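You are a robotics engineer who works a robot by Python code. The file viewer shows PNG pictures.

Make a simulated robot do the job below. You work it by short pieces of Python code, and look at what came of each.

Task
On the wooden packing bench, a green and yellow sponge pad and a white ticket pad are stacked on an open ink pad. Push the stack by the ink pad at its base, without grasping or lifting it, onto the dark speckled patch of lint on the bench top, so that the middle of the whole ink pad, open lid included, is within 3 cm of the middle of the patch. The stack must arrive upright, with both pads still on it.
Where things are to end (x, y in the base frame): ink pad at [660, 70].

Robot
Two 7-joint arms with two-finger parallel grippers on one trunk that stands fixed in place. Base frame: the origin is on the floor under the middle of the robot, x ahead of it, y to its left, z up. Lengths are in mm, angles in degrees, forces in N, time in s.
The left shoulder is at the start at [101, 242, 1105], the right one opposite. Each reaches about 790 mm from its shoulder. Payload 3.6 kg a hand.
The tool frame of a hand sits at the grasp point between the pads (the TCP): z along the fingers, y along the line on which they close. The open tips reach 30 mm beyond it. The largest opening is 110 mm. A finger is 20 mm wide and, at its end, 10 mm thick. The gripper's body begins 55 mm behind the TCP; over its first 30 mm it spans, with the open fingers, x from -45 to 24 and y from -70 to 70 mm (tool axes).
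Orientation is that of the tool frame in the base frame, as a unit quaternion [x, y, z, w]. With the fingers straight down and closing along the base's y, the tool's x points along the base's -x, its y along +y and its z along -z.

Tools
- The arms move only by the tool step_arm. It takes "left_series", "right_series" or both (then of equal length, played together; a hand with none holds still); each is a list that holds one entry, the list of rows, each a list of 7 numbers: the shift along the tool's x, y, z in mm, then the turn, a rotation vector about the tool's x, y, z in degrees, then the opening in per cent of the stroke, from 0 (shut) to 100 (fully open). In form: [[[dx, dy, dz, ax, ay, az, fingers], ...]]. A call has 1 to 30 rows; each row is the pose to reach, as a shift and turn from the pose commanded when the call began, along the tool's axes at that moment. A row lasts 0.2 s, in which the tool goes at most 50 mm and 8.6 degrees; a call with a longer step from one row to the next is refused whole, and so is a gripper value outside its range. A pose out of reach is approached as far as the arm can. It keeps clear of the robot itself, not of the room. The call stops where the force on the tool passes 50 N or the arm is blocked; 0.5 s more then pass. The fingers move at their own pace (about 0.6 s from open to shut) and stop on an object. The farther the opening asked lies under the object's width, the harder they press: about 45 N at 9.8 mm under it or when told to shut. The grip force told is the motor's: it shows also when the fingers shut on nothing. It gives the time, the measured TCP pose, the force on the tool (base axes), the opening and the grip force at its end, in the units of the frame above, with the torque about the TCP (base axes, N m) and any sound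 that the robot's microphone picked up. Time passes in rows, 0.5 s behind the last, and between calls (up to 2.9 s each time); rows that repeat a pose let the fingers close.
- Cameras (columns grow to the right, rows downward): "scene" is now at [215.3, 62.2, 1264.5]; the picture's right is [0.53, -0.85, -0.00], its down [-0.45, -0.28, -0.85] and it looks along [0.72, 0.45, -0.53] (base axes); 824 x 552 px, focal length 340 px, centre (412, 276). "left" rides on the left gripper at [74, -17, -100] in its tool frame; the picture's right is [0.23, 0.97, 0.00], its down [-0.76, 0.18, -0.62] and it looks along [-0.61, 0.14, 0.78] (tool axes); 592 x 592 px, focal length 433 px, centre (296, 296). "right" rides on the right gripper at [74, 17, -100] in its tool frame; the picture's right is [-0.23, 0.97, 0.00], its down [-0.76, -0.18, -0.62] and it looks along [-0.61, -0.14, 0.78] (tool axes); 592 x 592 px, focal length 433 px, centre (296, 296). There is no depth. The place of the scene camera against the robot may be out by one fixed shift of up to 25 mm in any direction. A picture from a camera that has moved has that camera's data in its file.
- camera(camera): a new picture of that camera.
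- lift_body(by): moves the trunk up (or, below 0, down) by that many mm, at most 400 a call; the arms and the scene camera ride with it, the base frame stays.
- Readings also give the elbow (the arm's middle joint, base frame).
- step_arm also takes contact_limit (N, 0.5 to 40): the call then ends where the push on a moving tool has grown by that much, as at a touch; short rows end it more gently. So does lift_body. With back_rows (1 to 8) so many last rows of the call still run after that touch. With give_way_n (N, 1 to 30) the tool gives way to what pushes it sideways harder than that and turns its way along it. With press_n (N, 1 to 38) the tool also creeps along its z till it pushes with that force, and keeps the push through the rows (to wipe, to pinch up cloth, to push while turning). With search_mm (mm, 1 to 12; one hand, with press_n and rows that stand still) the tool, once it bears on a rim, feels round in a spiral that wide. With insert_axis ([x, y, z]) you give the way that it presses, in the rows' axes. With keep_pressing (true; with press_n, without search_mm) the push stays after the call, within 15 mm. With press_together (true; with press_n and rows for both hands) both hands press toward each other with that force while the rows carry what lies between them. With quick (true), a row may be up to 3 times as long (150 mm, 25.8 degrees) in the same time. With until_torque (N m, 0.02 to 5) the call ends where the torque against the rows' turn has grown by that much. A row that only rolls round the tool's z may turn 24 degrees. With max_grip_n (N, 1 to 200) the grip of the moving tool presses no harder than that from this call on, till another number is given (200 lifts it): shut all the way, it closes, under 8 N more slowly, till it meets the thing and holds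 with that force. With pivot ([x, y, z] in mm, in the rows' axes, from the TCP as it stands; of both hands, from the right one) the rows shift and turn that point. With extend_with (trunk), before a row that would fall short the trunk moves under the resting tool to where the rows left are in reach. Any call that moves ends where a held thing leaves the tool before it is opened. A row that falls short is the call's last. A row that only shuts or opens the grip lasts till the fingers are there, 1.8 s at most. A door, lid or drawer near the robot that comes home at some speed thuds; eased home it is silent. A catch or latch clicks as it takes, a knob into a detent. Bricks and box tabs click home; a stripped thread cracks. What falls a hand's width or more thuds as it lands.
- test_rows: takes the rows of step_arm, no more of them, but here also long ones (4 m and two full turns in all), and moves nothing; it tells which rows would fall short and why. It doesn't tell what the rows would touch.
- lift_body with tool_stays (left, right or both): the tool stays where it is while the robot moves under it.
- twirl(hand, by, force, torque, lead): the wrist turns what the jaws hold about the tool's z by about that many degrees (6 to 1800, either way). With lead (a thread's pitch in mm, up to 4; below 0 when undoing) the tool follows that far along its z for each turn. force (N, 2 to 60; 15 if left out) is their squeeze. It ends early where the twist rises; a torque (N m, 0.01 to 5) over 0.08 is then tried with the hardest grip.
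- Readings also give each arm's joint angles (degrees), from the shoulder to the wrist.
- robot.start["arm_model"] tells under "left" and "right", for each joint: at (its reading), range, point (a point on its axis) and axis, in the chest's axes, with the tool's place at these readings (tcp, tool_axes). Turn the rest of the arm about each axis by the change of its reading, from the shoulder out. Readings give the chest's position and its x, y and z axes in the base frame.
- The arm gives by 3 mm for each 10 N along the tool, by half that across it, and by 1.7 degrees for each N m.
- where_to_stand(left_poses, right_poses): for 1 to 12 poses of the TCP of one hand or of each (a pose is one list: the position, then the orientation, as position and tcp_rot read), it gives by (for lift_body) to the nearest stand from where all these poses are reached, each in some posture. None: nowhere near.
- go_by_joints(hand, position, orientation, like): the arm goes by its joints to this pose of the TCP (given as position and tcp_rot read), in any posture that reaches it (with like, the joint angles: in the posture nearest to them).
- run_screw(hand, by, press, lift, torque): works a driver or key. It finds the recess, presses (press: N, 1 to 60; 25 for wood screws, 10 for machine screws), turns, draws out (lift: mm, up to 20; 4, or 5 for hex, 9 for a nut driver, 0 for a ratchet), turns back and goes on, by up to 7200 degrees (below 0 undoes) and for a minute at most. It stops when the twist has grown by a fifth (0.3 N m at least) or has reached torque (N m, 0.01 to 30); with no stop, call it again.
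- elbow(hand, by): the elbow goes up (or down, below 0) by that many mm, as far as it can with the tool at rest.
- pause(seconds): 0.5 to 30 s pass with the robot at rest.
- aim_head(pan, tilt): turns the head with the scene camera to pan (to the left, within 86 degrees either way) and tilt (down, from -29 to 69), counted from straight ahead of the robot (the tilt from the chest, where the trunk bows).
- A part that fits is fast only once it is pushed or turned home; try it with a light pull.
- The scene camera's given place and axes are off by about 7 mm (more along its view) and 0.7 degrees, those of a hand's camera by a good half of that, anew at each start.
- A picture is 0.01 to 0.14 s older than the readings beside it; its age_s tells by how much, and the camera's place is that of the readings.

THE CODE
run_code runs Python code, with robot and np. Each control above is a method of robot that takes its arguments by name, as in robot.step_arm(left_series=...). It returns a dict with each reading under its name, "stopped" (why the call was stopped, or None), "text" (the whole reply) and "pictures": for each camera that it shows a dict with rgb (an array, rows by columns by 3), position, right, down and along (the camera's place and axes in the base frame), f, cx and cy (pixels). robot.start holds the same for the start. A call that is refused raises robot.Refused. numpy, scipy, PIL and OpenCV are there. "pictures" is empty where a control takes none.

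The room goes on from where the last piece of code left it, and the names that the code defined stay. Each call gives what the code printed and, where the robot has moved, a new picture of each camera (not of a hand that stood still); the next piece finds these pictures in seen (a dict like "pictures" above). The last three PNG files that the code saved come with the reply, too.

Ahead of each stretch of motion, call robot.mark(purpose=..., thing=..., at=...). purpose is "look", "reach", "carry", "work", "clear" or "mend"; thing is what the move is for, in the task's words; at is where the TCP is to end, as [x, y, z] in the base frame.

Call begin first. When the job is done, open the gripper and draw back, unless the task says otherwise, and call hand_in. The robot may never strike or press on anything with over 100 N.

Request:
begin()

```text
The code runs in /workdir/runs/start0.
time_s: 0.0
left_position: [444.2, 382.7, 1111.2]
left_tcp_rot: [-0.001, 1.0, -0.001, -0.001]
left_ft_force: [-0.8, 0.2, 0.2]
left_torque: [0.0, 0.03, -0.01]
left_opening: 109.9
left_gripper_force: 0.0
left_joint angles: [152.4, 66.9, -114.4, 103.0, 163.9, -136.0, 86.5]
left_elbow: [209.8, 515.9, 1207.8]
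right_position: [412.6, -8.1, 1168.2]
right_tcp_rot: [0.0, 1.0, 0.0, -0.001]
right_ft_force: [0.5, -0.5, -0.1]
right_torque: [0.0, -0.01, 0.0]
right_opening: 109.5
right_gripper_force: 0.1
right_joint angles: [142.2, 13.2, -89.7, 90.7, -93.2, 121.4, -141.3]
right_elbow: [345.0, -286.4, 1302.7]
trunk travel left (down, up): [-222.0, 541.0]
chest position: [82.0, 1.0, 1108.1]
chest axes: [[0.974, 0.0, -0.2265], [0.0, 1.0, -0.0002], [0.2265, 0.0002, 0.974]]
head pan, tilt: [31.8, 32.2]
at 0 s; pictures: scene, right, left
```

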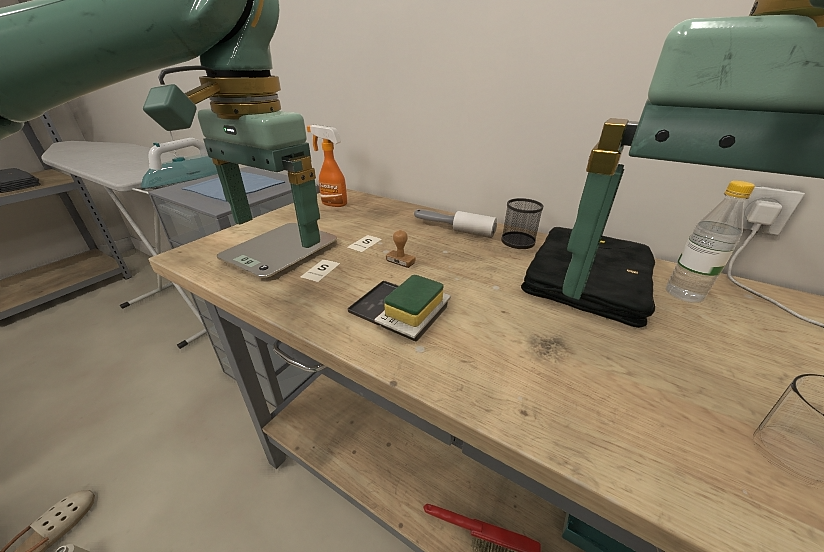

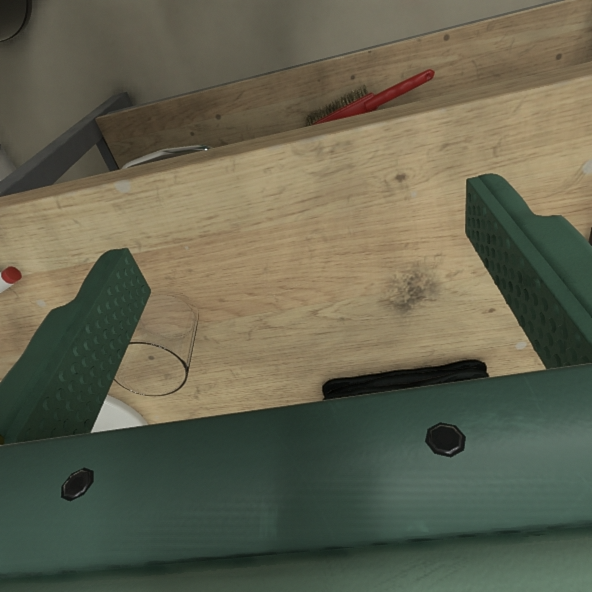

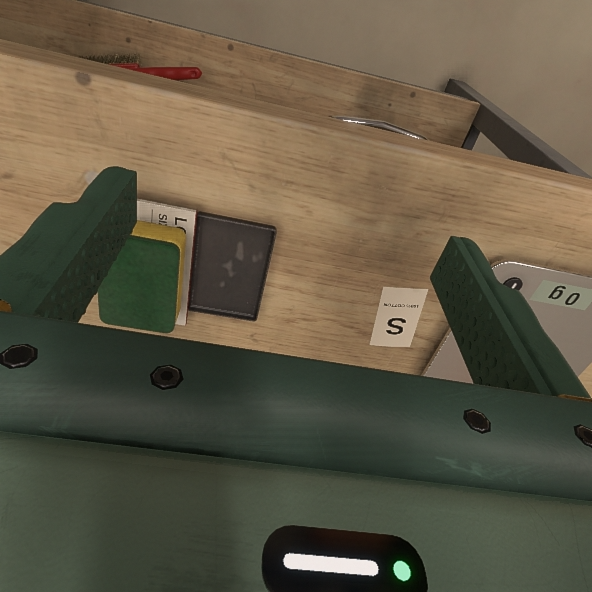

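```python
from PIL import Image
import cv2
S=robot.start
print(S.keys())
P=S['pictures']
for k,p in P.items():
    print(k,{a:(np.round(b,4).tolist() if a!='rgb' else b.shape) for a,b in p.items()})
def crop(p,box,s,name):
    im=Image.fromarray(p['rgb']).crop(box); im=im.resize((im.width*s,im.height*s),Image.BICUBIC); im.save(name)
crop(P['scene'],(330,255,470,355),8,'a.png')
crop(P['left'],(80,170,300,350),5,'b.png')
crop(P['scene'],(300,180,700,400),3,'c.png')
print(S['arm_model'])
```

```text
dict_keys(['stopped', 'text', 'time_s', 'left_position', 'left_tcp_rot', 'left_ft_force', 'left_torque', 'left_opening', 'left_gripper_force', 'left_joint angles', 'left_elbow', 'right_position', 'right_tcp_rot', 'right_ft_force', 'right_torque', 'right_opening', 'right_gripper_force', 'right_joint angles', 'right_elbow', 'trunk travel left (down, up)', 'chest position', 'chest axes', 'head pan, tilt', 'pictures', 'arm_model'])
scene {'position': [215.3, 62.2, 1264.5], 'right': [0.5275, -0.8495, -0.0002], 'down': [-0.4534, -0.2814, -0.8457], 'along': [0.7184, 0.4462, -0.5336], 'f': 340.1, 'cx': 412.0, 'cy': 276.0, 'age_s': 0.045, 'rgb': (552, 824, 3)}
right {'position': [338.2, 7.0, 1268.9], 'right': [0.2263, 0.9741, -0.0], 'down': [0.7624, -0.1771, 0.6225], 'along': [0.6063, -0.1408, -0.7827], 'f': 432.6, 'cx': 296.0, 'cy': 296.0, 'age_s': 0.041, 'rgb': (592, 592, 3)}
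left {'position': [369.3, 365.9, 1213.0], 'right': [-0.2289, 0.9734, -0.0013], 'down': [0.7616, 0.1799, 0.6225], 'along': [0.6062, 0.1415, -0.7826], 'f': 432.6, 'cx': 296.0, 'cy': 296.0, 'age_s': 0.042, 'rgb': (592, 592, 3)}
{'left': {'at': [152.35, 66.95, -114.45, 102.97, 163.86, -135.97, 86.48], 'range': [[-66.0, 170.0], [-23.0, 147.0], [-147.0, 147.0], [2.0, 144.0], [-164.0, 164.0], [-164.0, 164.0], [-172.0, 172.0]], 'point': [[19.3, 173.5, 0.2], [19.3, 241.5, 0.2], [36.3, 327.6, 32.7], [97.9, 518.2, 124.5], [172.1, 491.0, 180.3], [308.2, 382.5, 270.0], [320.7, 382.5, 216.5]], 'axis': [[0.0, -1.0, -0.0002], [-0.8861, -0.0001, 0.4635], [-0.1814, -0.9201, -0.3471], [0.6302, 0.1622, -0.7593], [-0.695, 0.5539, -0.4585], [-0.9551, -0.0544, 0.2912], [-0.2267, 0.0, 0.974]], 'slides': [False, False, False, False, False, False, False], 'tcp': [351.3, 382.5, 85.0], 'tool_axes': [[-0.974, -0.0015, -0.2267], [-0.0015, 1.0, -0.0003], [0.2267, 0.0, -0.974]]}, 'right': {'at': [142.16, 13.17, -89.69, 90.7, -93.22, 121.41, -141.28], 'range': [[-66.0, 170.0], [-23.0, 147.0], [-147.0, 147.0], [2.0, 144.0], [-164.0, 164.0], [-164.0, 164.0], [-172.0, 172.0]], 'point': [[19.3, -173.9, 0.1], [19.3, -241.9, 0.1], [75.2, -263.2, 72.1], [209.5, -284.6, 245.5], [238.8, -200.9, 284.0], [263.8, -9.7, 318.1], [276.3, -9.7, 264.5]], 'axis': [[0.0, -1.0, -0.0002], [0.79, 0.0001, -0.613], [0.5969, -0.2279, 0.7692], [-0.7908, -0.0054, 0.6121], [0.128, 0.9764, 0.174], [-0.415, 0.6753, -0.6097], [0.226, 0.0, -0.9741]], 'slides': [False, False, False, False, False, False, False], 'tcp': [306.8, -9.7, 133.0], 'tool_axes': [[-0.9741, -0.0005, -0.226], [-0.0005, 1.0, -0.0001], [0.226, 0.0, -0.9741]]}}
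at 0 s; pictures: a.png, b.png, c.png
```

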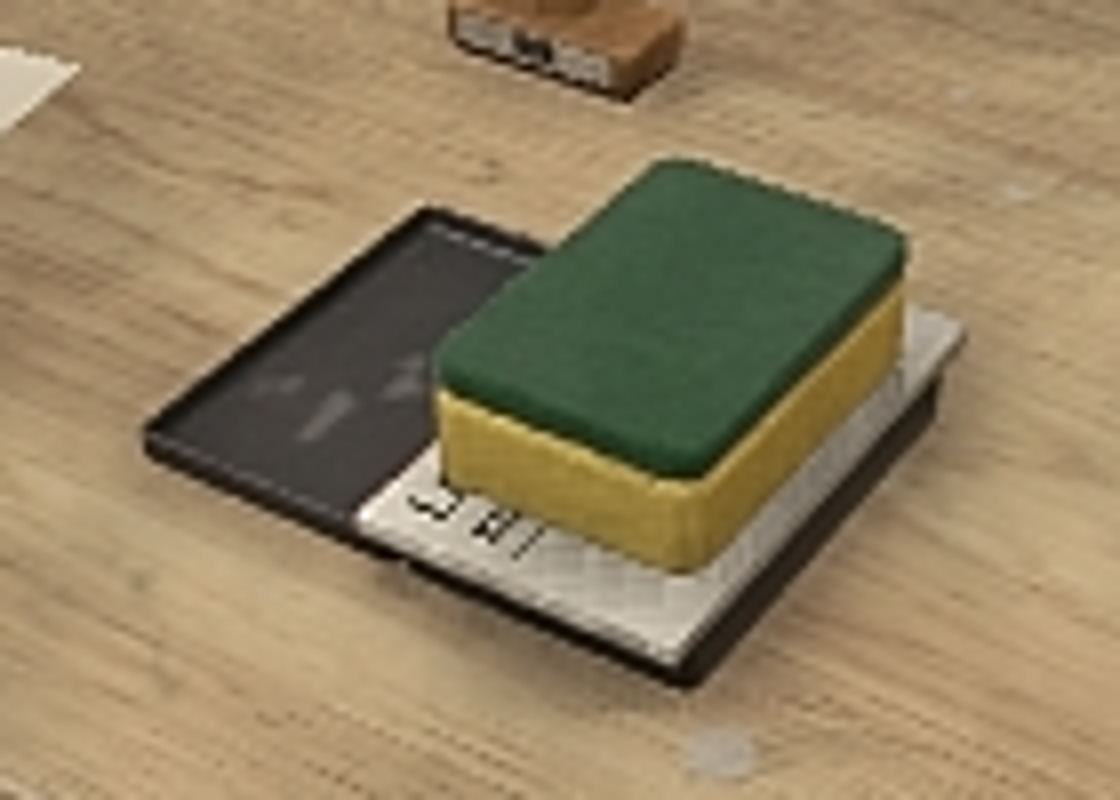

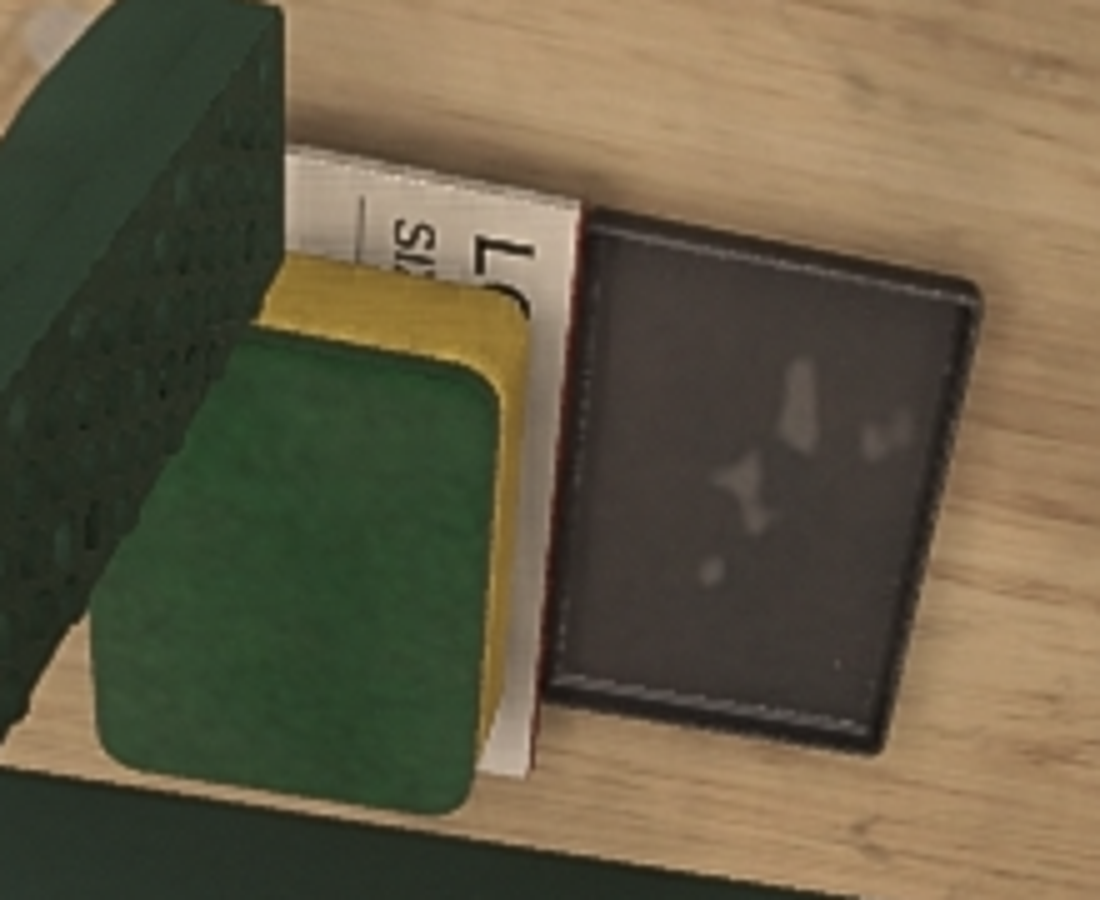

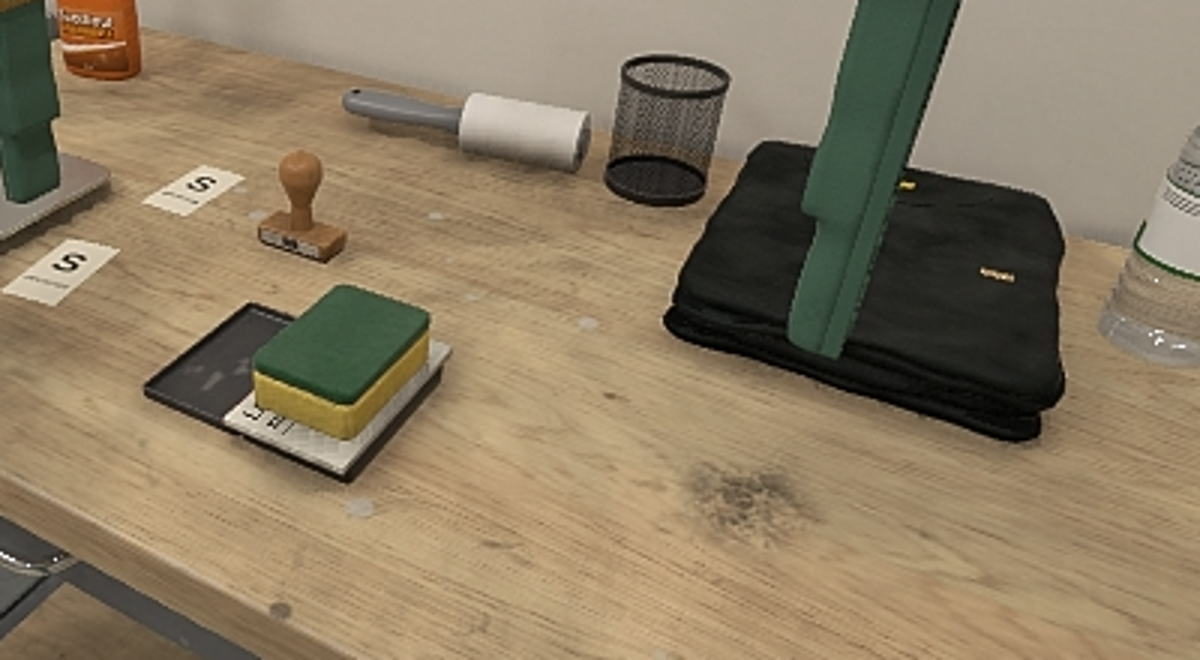

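```python
def ray(p,u,v):
    d=np.array(p['along'])+np.array(p['right'])*(u-p['cx'])/p['f']+np.array(p['down'])*(v-p['cy'])/p['f']
    return np.array(p['position'],float),d/np.linalg.norm(d)
def tri(*rs):
    A=np.zeros((3,3));b=np.zeros(3)
    for o,d in rs:
        M=np.eye(3)-np.outer(d,d);A+=M;b+=M@o
    x=np.linalg.solve(A,b)
    return np.round(x,1),[round(float(np.linalg.norm(np.cross(x-o,d))),1) for o,d in rs]
def onz(p,u,v,z):
    o,d=ray(p,u,v);return o+d*(z-o[2])/d[2]
def proj(p,X):
    q=np.array(X,float)-np.array(p['position']);w=q@np.array(p['along'])
    return np.array([p['cx']+p['f']*(q@np.array(p['right']))/w,p['cy']+p['f']*(q@np.array(p['down']))/w])
sc,L,R=P['scene'],P['left'],P['right']
print('patch',tri(ray(sc,548,347),ray(R,411,286)))
print('dark spot',tri(ray(sc,393.3,383.3),ray(L,83,78)))
print('grey spot',tri(ray(sc,420,349.3),ray(L,89.5,178),ray(R,588,168)))
print('grey spot LR',tri(ray(L,90,178),ray(R,588,168)))
print('spot',tri(ray(sc,524,411),ray(R,401,177)))
print('grey2',tri(ray(sc,496,288),ray(R,521,345)))
print('lid near',tri(ray(sc,330+143/8,255+432/8),ray(L,80+982/5,170+295/5)))
print('lid far',tri(ray(sc,330+425/8,255+207/8),ray(L,80+882/5,170+753/5)))
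print('ticket near-left',tri(ray(sc,330+356/8,255+517/8),ray(L,80+582/5,170+208/5)))
print('S label', tri(ray(sc,301,276),ray(L,427,289)),tri(ray(sc,318,282),ray(L,383,287)),tri(ray(sc,340,263),ray(L,370,345)))
for z in (820,840,860): print(z,onz(sc,548,347,z),onz(R,411,286,z))
```

```text
patch (array([659.4,  77.4, 880.9]), [11.2, 11.2])
dark spot (array([463.5, 244.9, 902.4]), [0.9, 0.9])
grey spot (array([544.4, 240.8, 890.4]), [11.3, 3.0, 10.6])
grey spot LR (array([550. , 235.4, 879.7]), [2.6, 2.6])
spot (array([526.9,  76.4, 878.4]), [10.6, 10.6])
grey2 (array([833.5, 224.2, 840.1]), [8.4, 8.4])
lid near (array([538.4, 389. , 917. ]), [1.1, 1.1])
lid far (array([638.8, 390.4, 915.6]), [2.0, 2.0])
ticket near-left (array([532.4, 328.2, 925.4]), [0.7, 0.7])
S label (array([561.9, 523.4, 924.3]), [1.5, 1.5]) (array([571.8, 489.6, 917.7]), [0.4, 0.4]) (array([643.5, 502. , 917.5]), [2.5, 2.5])
820 [737.69066094  92.08716376 820.        ] [703.60664352  75.84417411 820.        ]
840 [714.18601927  90.74240949 840.        ] [687.32655247  72.77693534 840.        ]
860 [690.68137761  89.39765521 860.        ] [671.04646143  69.70969658 860.        ]
at 0 s; pictures: none, as the robot has not moved
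```

```python
def ortho(p,z,x0=420,x1=900,y0=-150,y1=600,s=1.5):
    # rows: x descending, columns: y descending
    xs=np.arange(x1,x0,-1/s);ys=np.arange(y1,y0,-1/s)
    Y,X=np.meshgrid(ys,xs);Q=np.stack([X,Y,np.full_like(X,z)],-1)-np.array(p['position'])
    w=Q@np.array(p['along']);u=p['cx']+p['f']*(Q@np.array(p['right']))/w;v=p['cy']+p['f']*(Q@np.array(p['down']))/w
    u[w<=0]=-10
    return cv2.remap(p['rgb'],(u-.5).astype('f4'),(v-.5).astype('f4'),cv2.INTER_CUBIC)
for k in P: Image.fromarray(ortho(P[k],878)).save(f'o_{k}.png')
```

```text
at 0 s; pictures: o_scene.png, o_right.png, o_left.png
```

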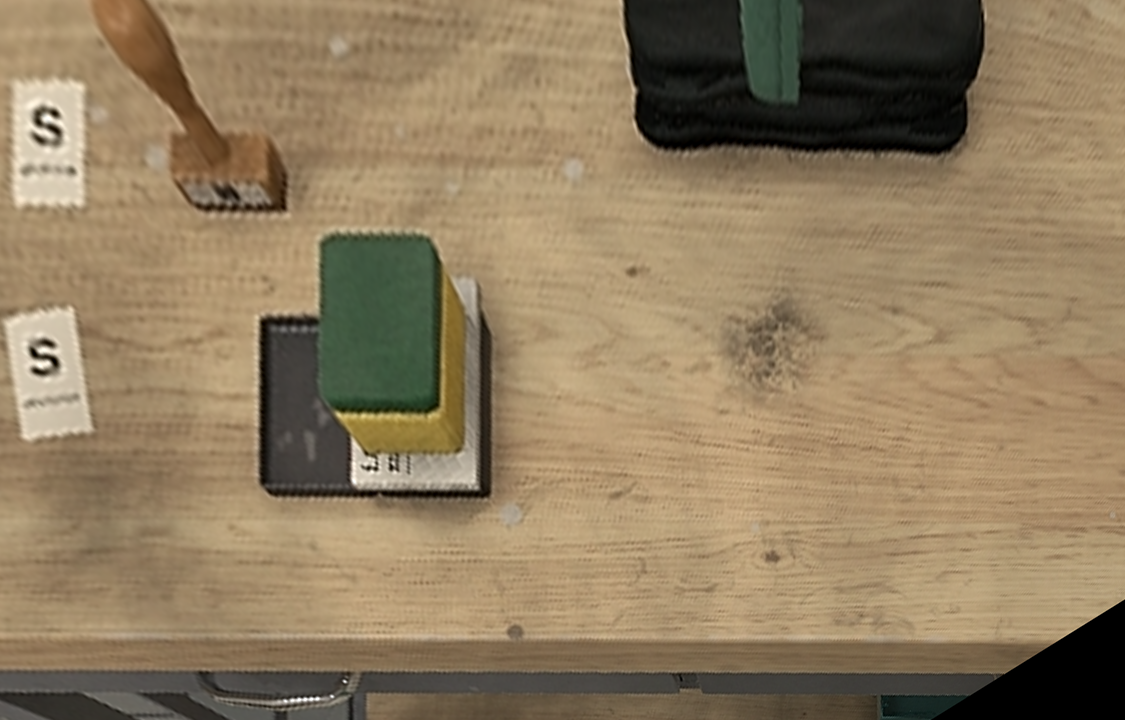

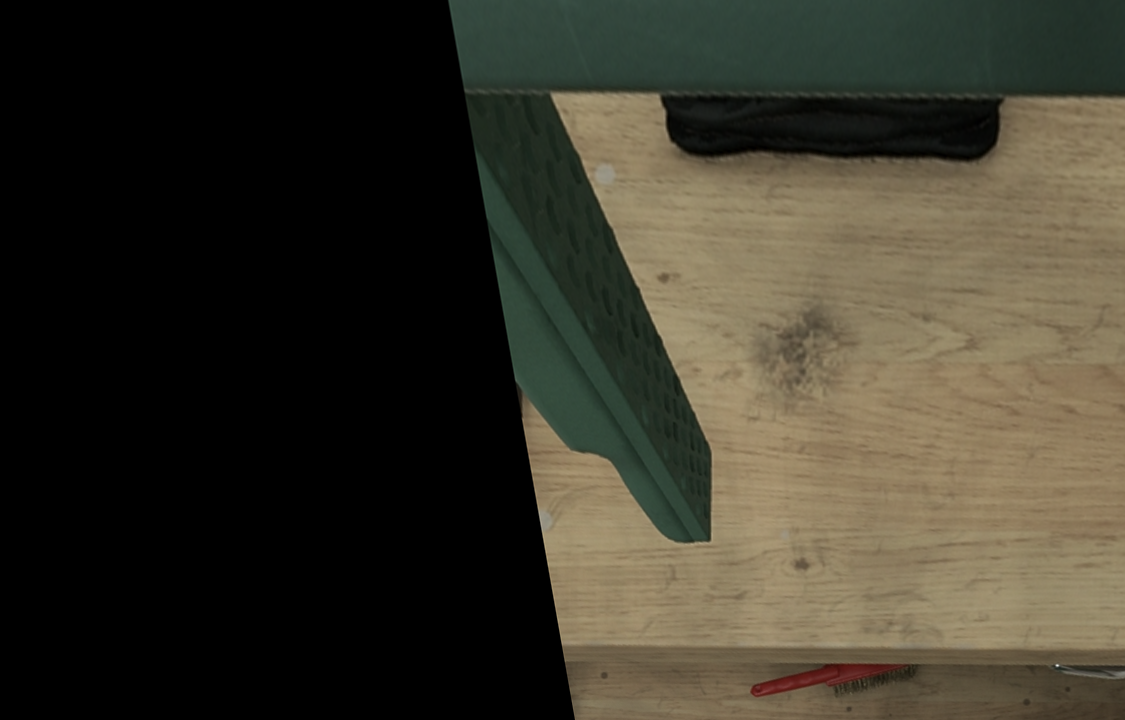

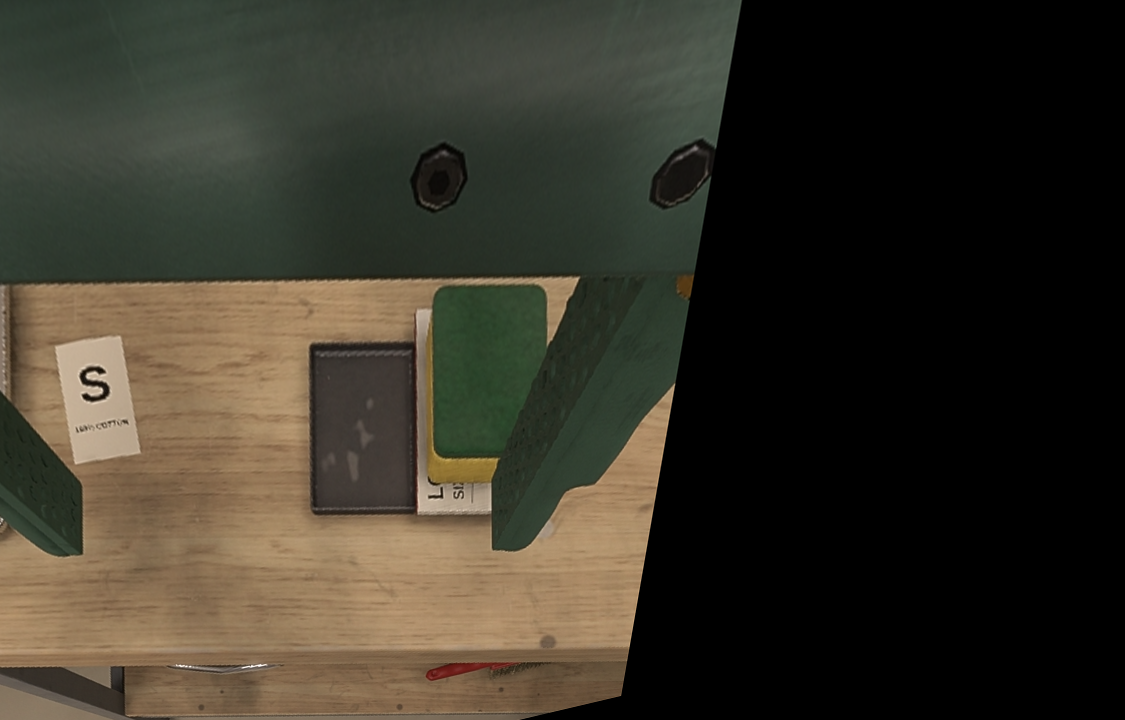

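```python
from scipy.optimize import least_squares
from scipy.spatial.transform import Rotation as Rot
def o2p(k,c,r): return proj(P[k],[900-r/1.5,600-c/1.5,878])
pl={ 'grey':{'scene':(512,515),'right':(544,520),'left':(543,527)},
 'dark':{'scene':(515.5,632),'left':(547.5,641.5)},
 'spot':{'scene':(771.5,556.5),'right':(801.5,564.5)},
 'spot2':{'scene':(632,271),'right':(664,277)},
 'grey2':{'scene':(573.5,170),'right':(605.5,174)},
 'S1':{'scene':(4,317),'left':(55,346)},'S2':{'scene':(72,307),'left':(120,335)},'S3':{'scene':(93,431),'left':(141,453)},'S4':{'scene':(24,441),'left':(75,464)},
 'mk':{'scene':(269,285),'left':(309,312)},
 'patch':{'scene':(771,345),'right':(803,353)},
 'mk2':{'scene':(757,527),'right':(787,535)},
}
obs={n:{k:o2p(k,*v) for k,v in d.items()} for n,d in pl.items()}
fr={'lidnear':{'scene':(330+143/8,255+432/8),'left':(80+982/5,170+297/5)},
 'lidfar':{'scene':(330+425/8,255+205/8),'left':(80+882/5,170+755/5)},
 'tick':{'scene':(330+356/8,255+517/8),'left':(80+582/5,170+210/5)},
 'st1':{'scene':(330+325/8,255+417/8),'left':(80+800/5,170+408/5)},
}
ks=['scene','left','right']
def adj(p,e):
    q=dict(p);r=Rot.from_rotvec(np.radians(e[3:]))
    q['position']=np.array(p['position'])+e[:3]
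    for a in('right','down','along'):q[a]=r.apply(p[a])
    return q
def res(x):
    C={k:adj(P[k],x[6*i:6*i+6]) for i,k in enumerate(ks)};z=x[18];r=[]
    r+=list(x[0:3]/14)+list(x[3:6]/.5)+list(x[6:9]/2.7)+list(x[9:12]/.3)+list(x[12:15]/2.7)+list(x[15:18]/.3)
    j=19
    for n,d in obs.items():
        X=[x[j],x[j+1],z];j+=2
        for k,uv in d.items(): r+=list((proj(C[k],X)-uv)/.6)
        if n=='patch': r+=[(X[0]-660)/5,(X[1]-70)/5]
    for n,d in fr.items():
        X=x[j:j+3];j+=3
        for k,uv in d.items(): r+=list((proj(C[k],X)-uv)/.6)
    return np.array(r)
x0=[0]*18+[878]
for n,d in obs.items(): x0+=list(onz(sc,*d['scene'],878)[:2])
for n,d in fr.items(): x0+=list(onz(sc,*d['scene'],885))
s=least_squares(res,x0);x=s.x
cov=np.linalg.inv(s.jac.T@s.jac)
print(np.round(x[:18].reshape(3,6),2),'z',x[18],np.sqrt(cov[18,18]),s.cost)
print(dict(zip(obs,np.round(x[19:19+2*len(obs)].reshape(-1,2),1).tolist())))
print(dict(zip(fr,np.round(x[19+2*len(obs):].reshape(-1,3),1).tolist())))
C={k:adj(P[k],x[6*i:6*i+6]) for i,k in enumerate(ks)};zt=x[18];E=x[:18].reshape(3,6)
for n,(u,v),h in [('lid near bottom',(147,457),0),('base near right bottom',(692,690),0),('base far right bottom',(937,418),0),('hinge',(402,565),0),('ticket nr top',(675,655),18),('ticket fr top',(967,325),18)]:
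    print(n,onz(C['scene'],330+u/8,255+v/8,zt+h).round(1))
```

```text
[[ -3.67 -14.77  -6.08  -0.52  -0.1   -0.07]
 [ -1.06   0.26   2.48   0.2   -0.15  -0.29]
 [  0.81   1.28  -2.26  -0.13   0.25   0.29]] z 877.0350319099117 4.455954655440304 7.81770392158931
{'grey': [549.6, 237.2], 'dark': [472.3, 234.7], 'spot': [521.7, 66.7], 'spot2': [710.4, 158.4], 'grey2': [777.6, 197.1], 'S1': [674.8, 566.1], 'S2': [681.8, 522.0], 'S3': [601.6, 508.2], 'S4': [594.5, 552.9], 'mk': [696.5, 394.2], 'patch': [661.3, 66.6], 'mk2': [541.1, 76.4]}
{'lidnear': [557.8, 392.5, 884.8], 'lidfar': [667.1, 393.6, 885.1], 'tick': [548.7, 325.0, 898.1], 'st1': [589.5, 365.1, 881.3]}
lid near bottom [560.1 393.1 877. ]
base near right bottom [561.3 251.6 877. ]
base far right bottom [667.5 250.3 877. ]
hinge [561.  323.4 877. ]
ticket nr top [551.4 249.8 895. ]
ticket fr top [680.8 250.6 895. ]
at 0 s; pictures: none, as the robot has not moved
```

```python
def rows_to(st,hand,pts,Rts,ops):
    p0=np.array(st[hand+'_position']);R0=Rot.from_quat(st[hand+'_tcp_rot']);out=[]
    for p,Rt,o in zip(pts,Rts,ops):
        out.append([*map(float,R0.inv().apply(np.array(p)-p0)),*map(float,np.degrees((R0.inv()*Rt).as_rotvec())),float(o)])
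    return out
Rp=Rot.from_matrix(np.array([[0,1,0],[1,0,0],[0,0,-1]],float).T)
st=S;p0=np.array(st['left_position']);R0=Rot.from_quat(st['left_tcp_rot'])
hover=np.array([606,422,950.])
n=18;t=np.arange(1,n+1)/n;sm=(1-np.cos(np.pi*t))/2
rv=(R0.inv()*Rp).as_rotvec()
ctrl=np.array([590,420,1070.])
pts=[(1-a)**2*p0+2*a*(1-a)*ctrl+a*a*hover for a in sm]
Rts=[R0*Rot.from_rotvec(rv*a) for a in sm]
ops=[100-45*a for a in sm]
rows1=rows_to(st,'left',pts,Rts,ops)
extra=rows_to(st,'left',[[606,418,909],[620,340,909],[640,230,909],[655,151,909],[650,185,1000]],[Rp]*5,[55]*5)
print(robot.test_rows(left_series=[rows1+extra])['text'])
```

```text
every row is in reach
at 0 s; pictures: scene
```

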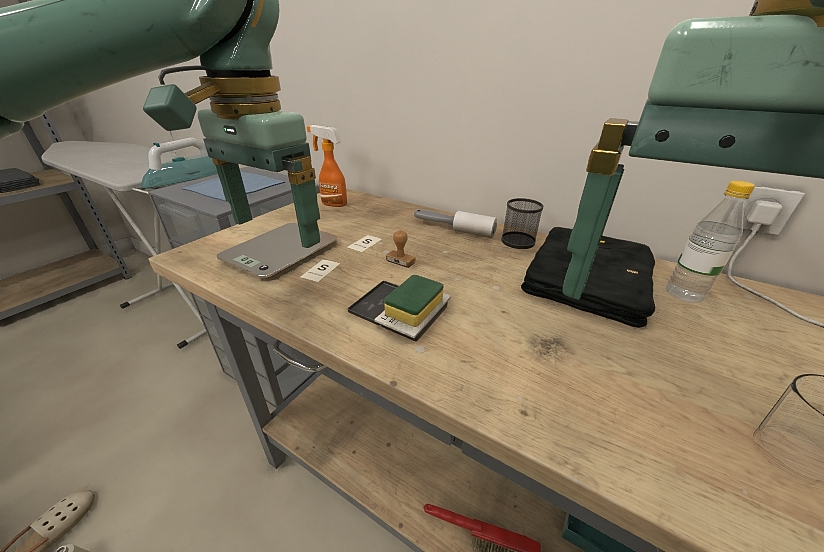

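```python
robot.mark(purpose="reach",thing="ink pad",at=hover.tolist())
st=robot.step_arm(left_series=[rows1]);print(st['text'])
```

```text
time_s: 4.1
left_position: [605.9, 421.8, 951.5]
left_tcp_rot: [0.708, 0.706, 0.001, -0.002]
left_ft_force: [0.2, 0.6, 0.8]
left_torque: [-0.03, 0.0, 0.03]
left_opening: 60.9
left_gripper_force: 0.0
left_joint angles: [101.7, 50.6, -80.0, 65.3, 126.9, -121.1, -34.2]
left_elbow: [318.6, 465.5, 1103.7]
right_position: [413.1, -8.2, 1168.2]
right_tcp_rot: [0.0, 1.0, 0.0, -0.001]
right_ft_force: [-0.2, 0.3, -0.6]
right_torque: [0.01, -0.01, -0.02]
right_opening: 109.5
right_gripper_force: 0.1
right_joint angles: [142.2, 13.2, -89.7, 90.6, -93.2, 121.4, -141.4]
right_elbow: [345.0, -286.4, 1302.7]
left joints allow a turn about the tool's z of: [160.0, -220.0]
trunk travel left (down, up): [-222.0, 541.0]
chest position: [82.0, 1.0, 1108.1]
chest axes: [[0.974, 0.0, -0.2265], [0.0, 1.0, -0.0002], [0.2265, 0.0002, 0.974]]
head pan, tilt: [31.8, 32.2]
at 4 s; pictures: scene, left
```

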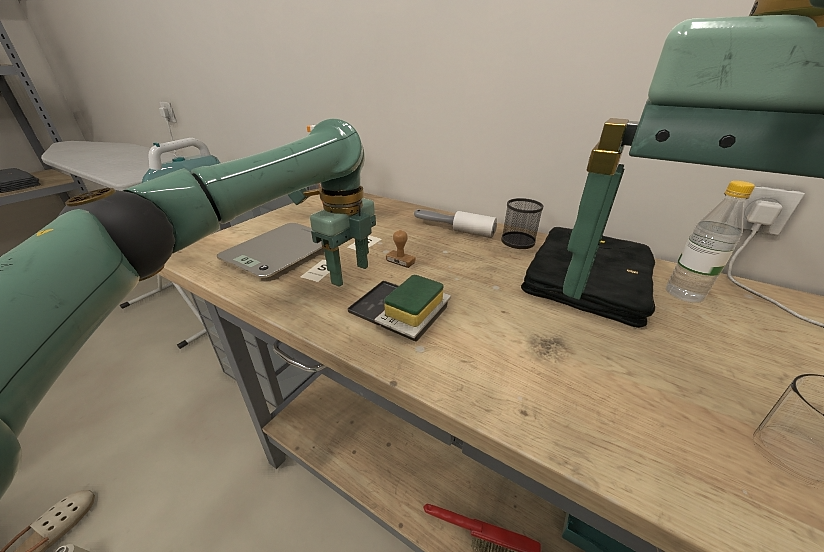

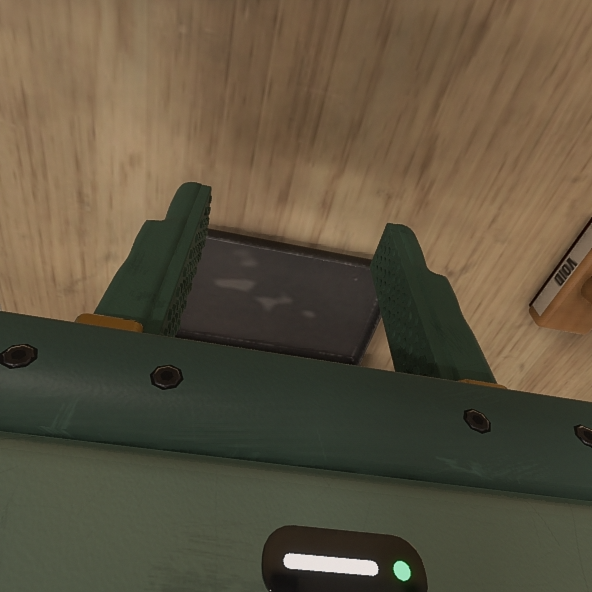

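```python
L2=seen['left'];sc2=seen['scene']
crop(L2,(160,160,430,380),4,'a.png');crop(sc2,(310,220,460,345),7,'b.png')
crop(L,(180,200,290,330),8,'c.png')
print({a:np.round(b,4).tolist() for a,b in L2.items() if a!='rgb'})
print(tri(ray(L,80+711/5,170+571/5),ray(L2,308.5,314)))
print(tri(ray(L,80+800/5,170+410/5),ray(L2,236,284)))
Rn=Rot.from_quat(st['left_tcp_rot']);pn=np.array(st['left_position'])
for a in (10,-10):
  for b in (-30.4,30.4):
    X=pn+Rn.apply([a,b,30]);print(a,b,(proj(L2,X)-160)*4,(proj(C['scene'],X)-[310,220])*7)
```

```text
{'position': [588.8, 495.7, 1051.7], 'right': [0.9741, 0.2262, -0.0021], 'down': [0.1785, -0.763, 0.6213], 'along': [0.1389, -0.6055, -0.7836], 'f': 432.6, 'cx': 296.0, 'cy': 296.0, 'age_s': 0.027}
(array([628.2, 353.8, 881.4]), [0.2, 0.2])
(array([588.5, 364.7, 881.2]), [0.1, 0.1])
10 -30.4 [205.811661   111.95288451] [176.08472288 426.13075542]
10 30.4 [920.94503977 265.64189449] [328.69419009 324.47202692]
-10 -30.4 [180.56513951 321.14426662] [235.22148977 449.78484438]
-10 30.4 [842.48929325 451.80047512] [385.90903353 345.14328537]
at 4 s; pictures: a.png, b.png, c.png
```

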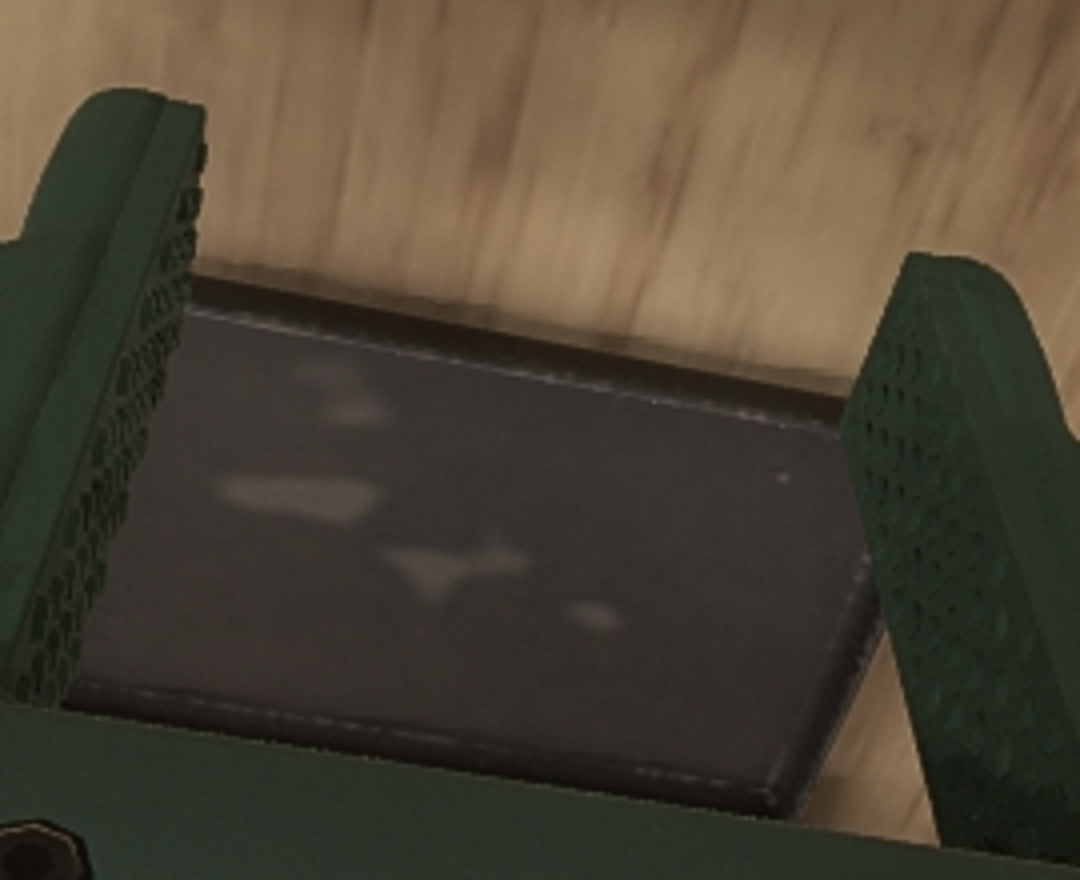

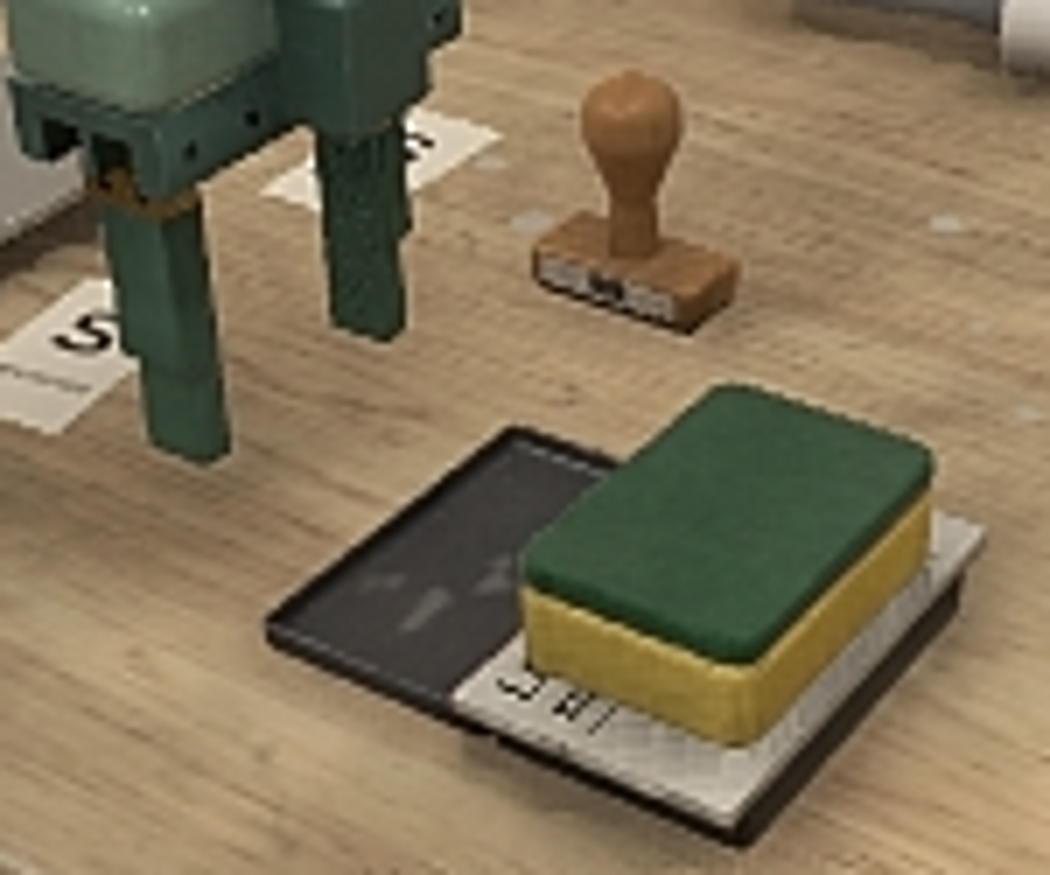

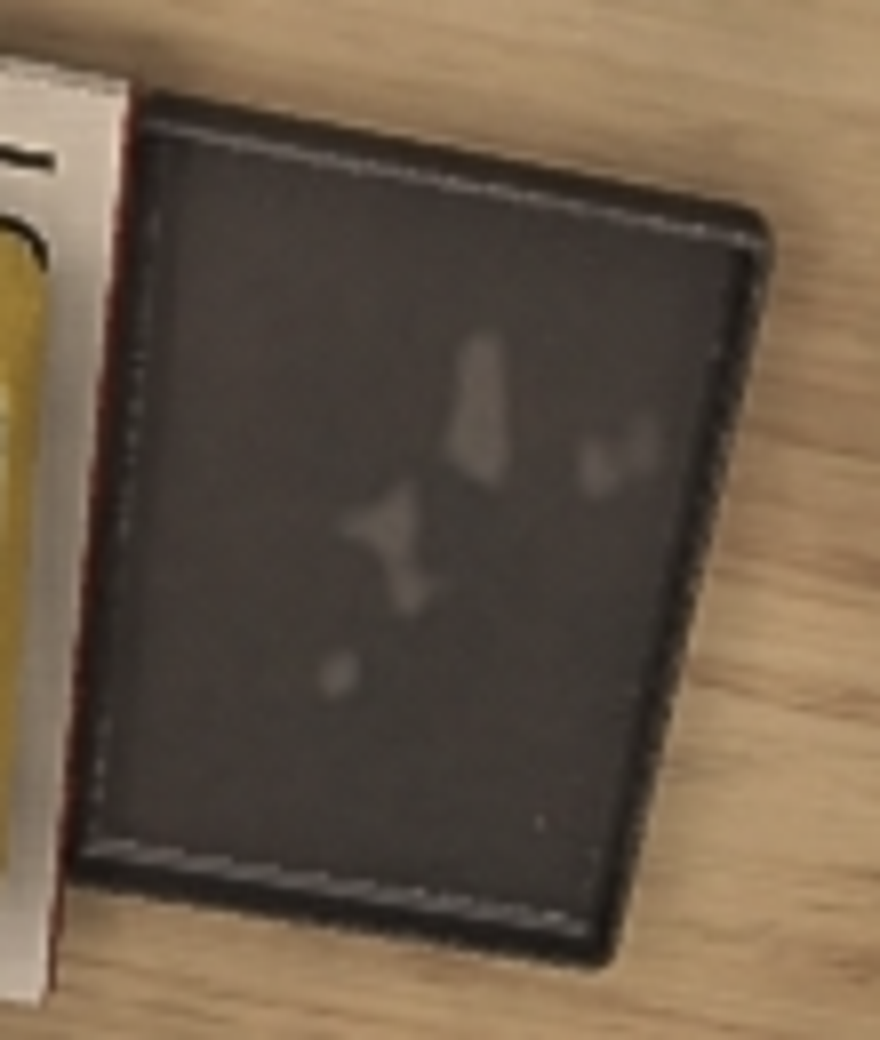

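```python
from scipy.ndimage import gaussian_filter as gf
def hp(im):
    g=im.astype('f4').mean(-1);return gf(g,1.5)-gf(g,10)
for z in np.arange(872,886,1.):
    a=hp(ortho(L,z,540,680,425,495,2));b=hp(ortho(L2,z,540,680,425,495,2))
    m=cv2.matchTemplate(a,b[12:-12,12:-12],cv2.TM_CCOEFF_NORMED);i=np.unravel_index(m.argmax(),m.shape)
    print(z,round(float(m[12,12]),3),round(float(m.max()),3),(np.array(i)-12)/2)
print(tri(ray(L,180+540/8,200+822/8),ray(L2,160+784/4,160+478/4)))
for z in (878,880):
    print('bottom',onz(L2,160+195/4,160+274/4,z),onz(L2,160+845/4,160+398/4,z))
for z in (884,886,888):
    print('top',onz(L2,160+195/4,160+309/4,z),onz(L2,160+835/4,160+432/4,z), onz(L,180+700/8,200+560/8,z))
```

```text
872.0 -0.08 0.333 [-3.5 -5. ]
873.0 -0.062 0.327 [-3.  -4.5]
874.0 -0.019 0.318 [-2.5 -4. ]
875.0 0.049 0.308 [-2. -4.]
876.0 0.131 0.297 [-1.5 -3.5]
877.0 0.202 0.287 [-1. -3.]
878.0 0.242 0.277 [-0.5 -2.5]
879.0 0.245 0.266 [ 0.5 -2. ]
880.0 0.223 0.256 [ 1.  -1.5]
881.0 0.185 0.246 [ 1.5 -1. ]
882.0 0.138 0.235 [ 2.  -0.5]
883.0 0.088 0.221 [2. 0.]
884.0 0.046 0.209 [2.5 0.5]
885.0 0.013 0.199 [3. 1.]
(array([645.1, 381. , 881.9]), [0.1, 0.1])
bottom [571.9424017  390.69128342 878.        ] [649.70859592 391.49164222 878.        ]
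bottom [572.13650185 391.90036478 880.        ] [649.00728797 392.69150817 880.        ]
top [572.98685561 389.86678437 884.        ] [648.04477118 390.283008   884.        ] [600.22486037 392.60728908 884.        ]
top [573.1754441  391.12895749 886.        ] [647.33821458 391.5402172  886.        ] [598.82106183 392.44493474 886.        ]
top [573.36403258 392.3911306  888.        ] [646.63165798 392.79742641 888.        ] [597.41726328 392.2825804  888.        ]
at 4 s; pictures: none, as the robot has not moved
```

```python
def line(st,goal,n,op=55):
    p0=np.array(st['left_position']);t=np.arange(1,n+1)/n;sm=(1-np.cos(np.pi*t))/2
    R0=Rot.from_quat(st['left_tcp_rot'])
    return [[*map(float,Rp.inv().apply((np.array(goal)-p0)*a)),0,0,0,op] for a in sm]
g=[607,411,911.3]
robot.mark(purpose="reach",thing="ink pad",at=g)
st=robot.step_arm(left_series=[line(st,g,10)],contact_limit=4);print(st['text'])
crop(st['pictures']['scene'],(310,220,460,345),7,'b.png')
```

```text
time_s: 7.0
left_position: [608.2, 412.3, 910.8]
left_tcp_rot: [0.707, 0.707, 0.0, -0.001]
left_ft_force: [1.0, -0.6, 0.2]
left_torque: [0.02, 0.01, 0.0]
left_opening: 60.9
left_gripper_force: 0.1
left_joint angles: [96.7, 50.0, -79.3, 66.5, 122.0, -115.0, -35.9]
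left_elbow: [324.4, 461.3, 1086.5]
right_position: [413.1, -8.2, 1168.1]
right_tcp_rot: [0.0, 1.0, 0.0, -0.001]
right_ft_force: [-0.8, -0.2, -0.1]
right_torque: [0.0, -0.02, 0.06]
right_opening: 109.5
right_gripper_force: 0.0
right_joint angles: [142.2, 13.2, -89.7, 90.6, -93.2, 121.4, -141.4]
right_elbow: [345.0, -286.4, 1302.7]
left joints allow a turn about the tool's z of: [140.0, -220.0]
trunk travel left (down, up): [-222.0, 541.0]
chest position: [82.1, 1.0, 1108.1]
chest axes: [[0.974, 0.0, -0.2265], [0.0, 1.0, -0.0002], [0.2265, 0.0002, 0.974]]
head pan, tilt: [31.8, 32.2]
Traceback (most recent call last):
  File "code9", line 9, in <module>
    crop(st['pictures']['scene'],(310,220,460,345),7,'b.png')
         ~~~~~~~~~~~~~~^^^^^^^^^
KeyError: 'scene'
at 7 s; pictures: scene, left
```

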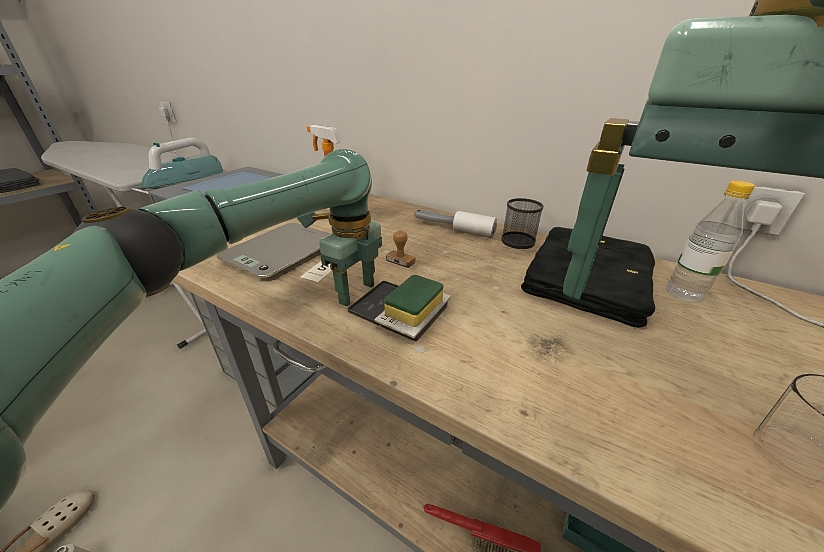

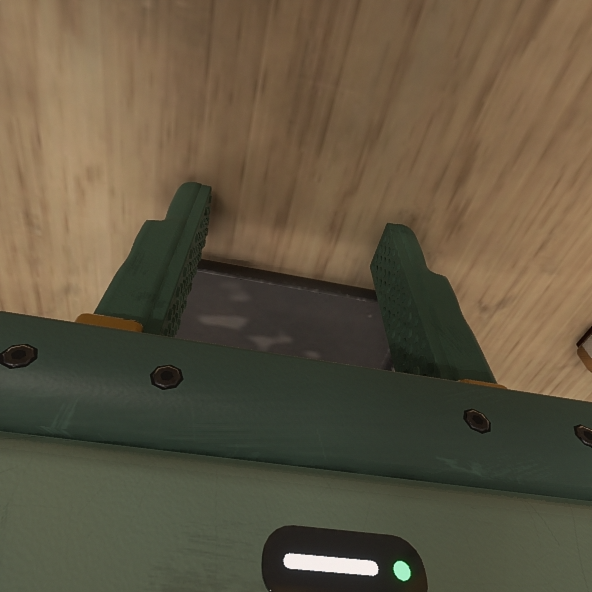

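```python
final=np.array([656.3,150.5,910.8]);p0=np.array(st['left_position'])
g=p0+(final-p0)*0.3
robot.mark(purpose="work",thing="ink pad",at=g.round(1).tolist())
st=robot.step_arm(left_series=[line(st,g,22)],contact_limit=10);print(st['text'])
```

```text
time_s: 11.8
left_position: [622.1, 332.7, 911.5]
left_tcp_rot: [0.707, 0.707, 0.001, -0.002]
left_ft_force: [0.3, 0.3, -0.8]
left_torque: [-0.01, -0.01, 0.01]
left_opening: 60.9
left_gripper_force: 0.1
left_joint angles: [97.7, 42.6, -80.8, 69.0, 122.4, -115.1, -26.0]
left_elbow: [347.3, 433.3, 1085.1]
right_position: [413.1, -8.2, 1168.1]
right_tcp_rot: [0.0, 1.0, 0.0, -0.001]
right_ft_force: [0.5, 1.0, -1.0]
right_torque: [0.01, 0.0, -0.04]
right_opening: 109.5
right_gripper_force: 0.1
right_joint angles: [142.2, 13.2, -89.7, 90.6, -93.2, 121.4, -141.4]
right_elbow: [345.0, -286.4, 1302.7]
left joints allow a turn about the tool's z of: [170.0, -220.0]
trunk travel left (down, up): [-222.0, 541.0]
chest position: [82.1, 1.0, 1108.1]
chest axes: [[0.974, 0.0, -0.2266], [0.0, 1.0, -0.0002], [0.2266, 0.0002, 0.974]]
head pan, tilt: [31.8, 32.2]
at 12 s; pictures: scene, left
```

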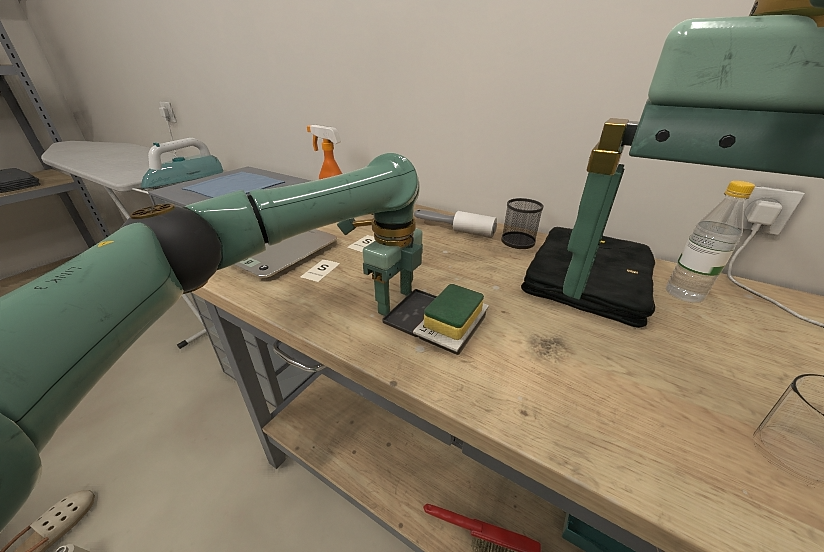

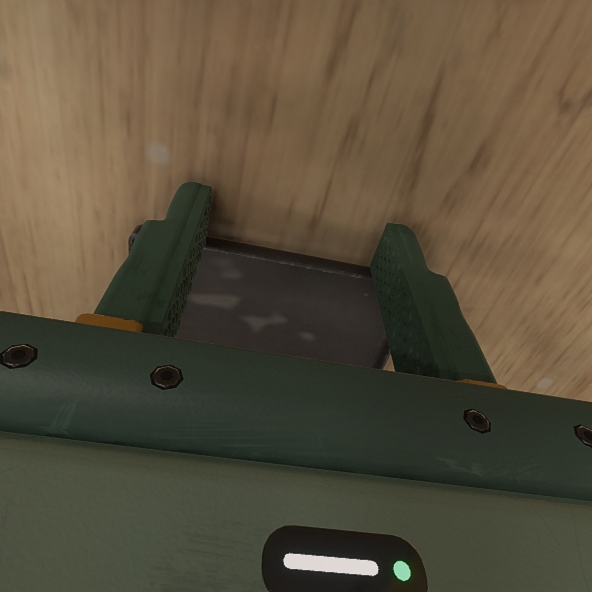

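```python
L3=seen['left'];s3=adj(seen['scene'],E[0])
print(onz(L3,305,336,881.4),onz(L3,215,300,881.3))
crop(s3,(360,260,510,370),7,'a.png')
Image.fromarray(ortho(s3,zt)).save('b.png')
```

```text
[635.52083067 283.80061233 881.4       ] [596.32404549 294.63948995 881.3       ]
at 12 s; pictures: a.png, b.png
```

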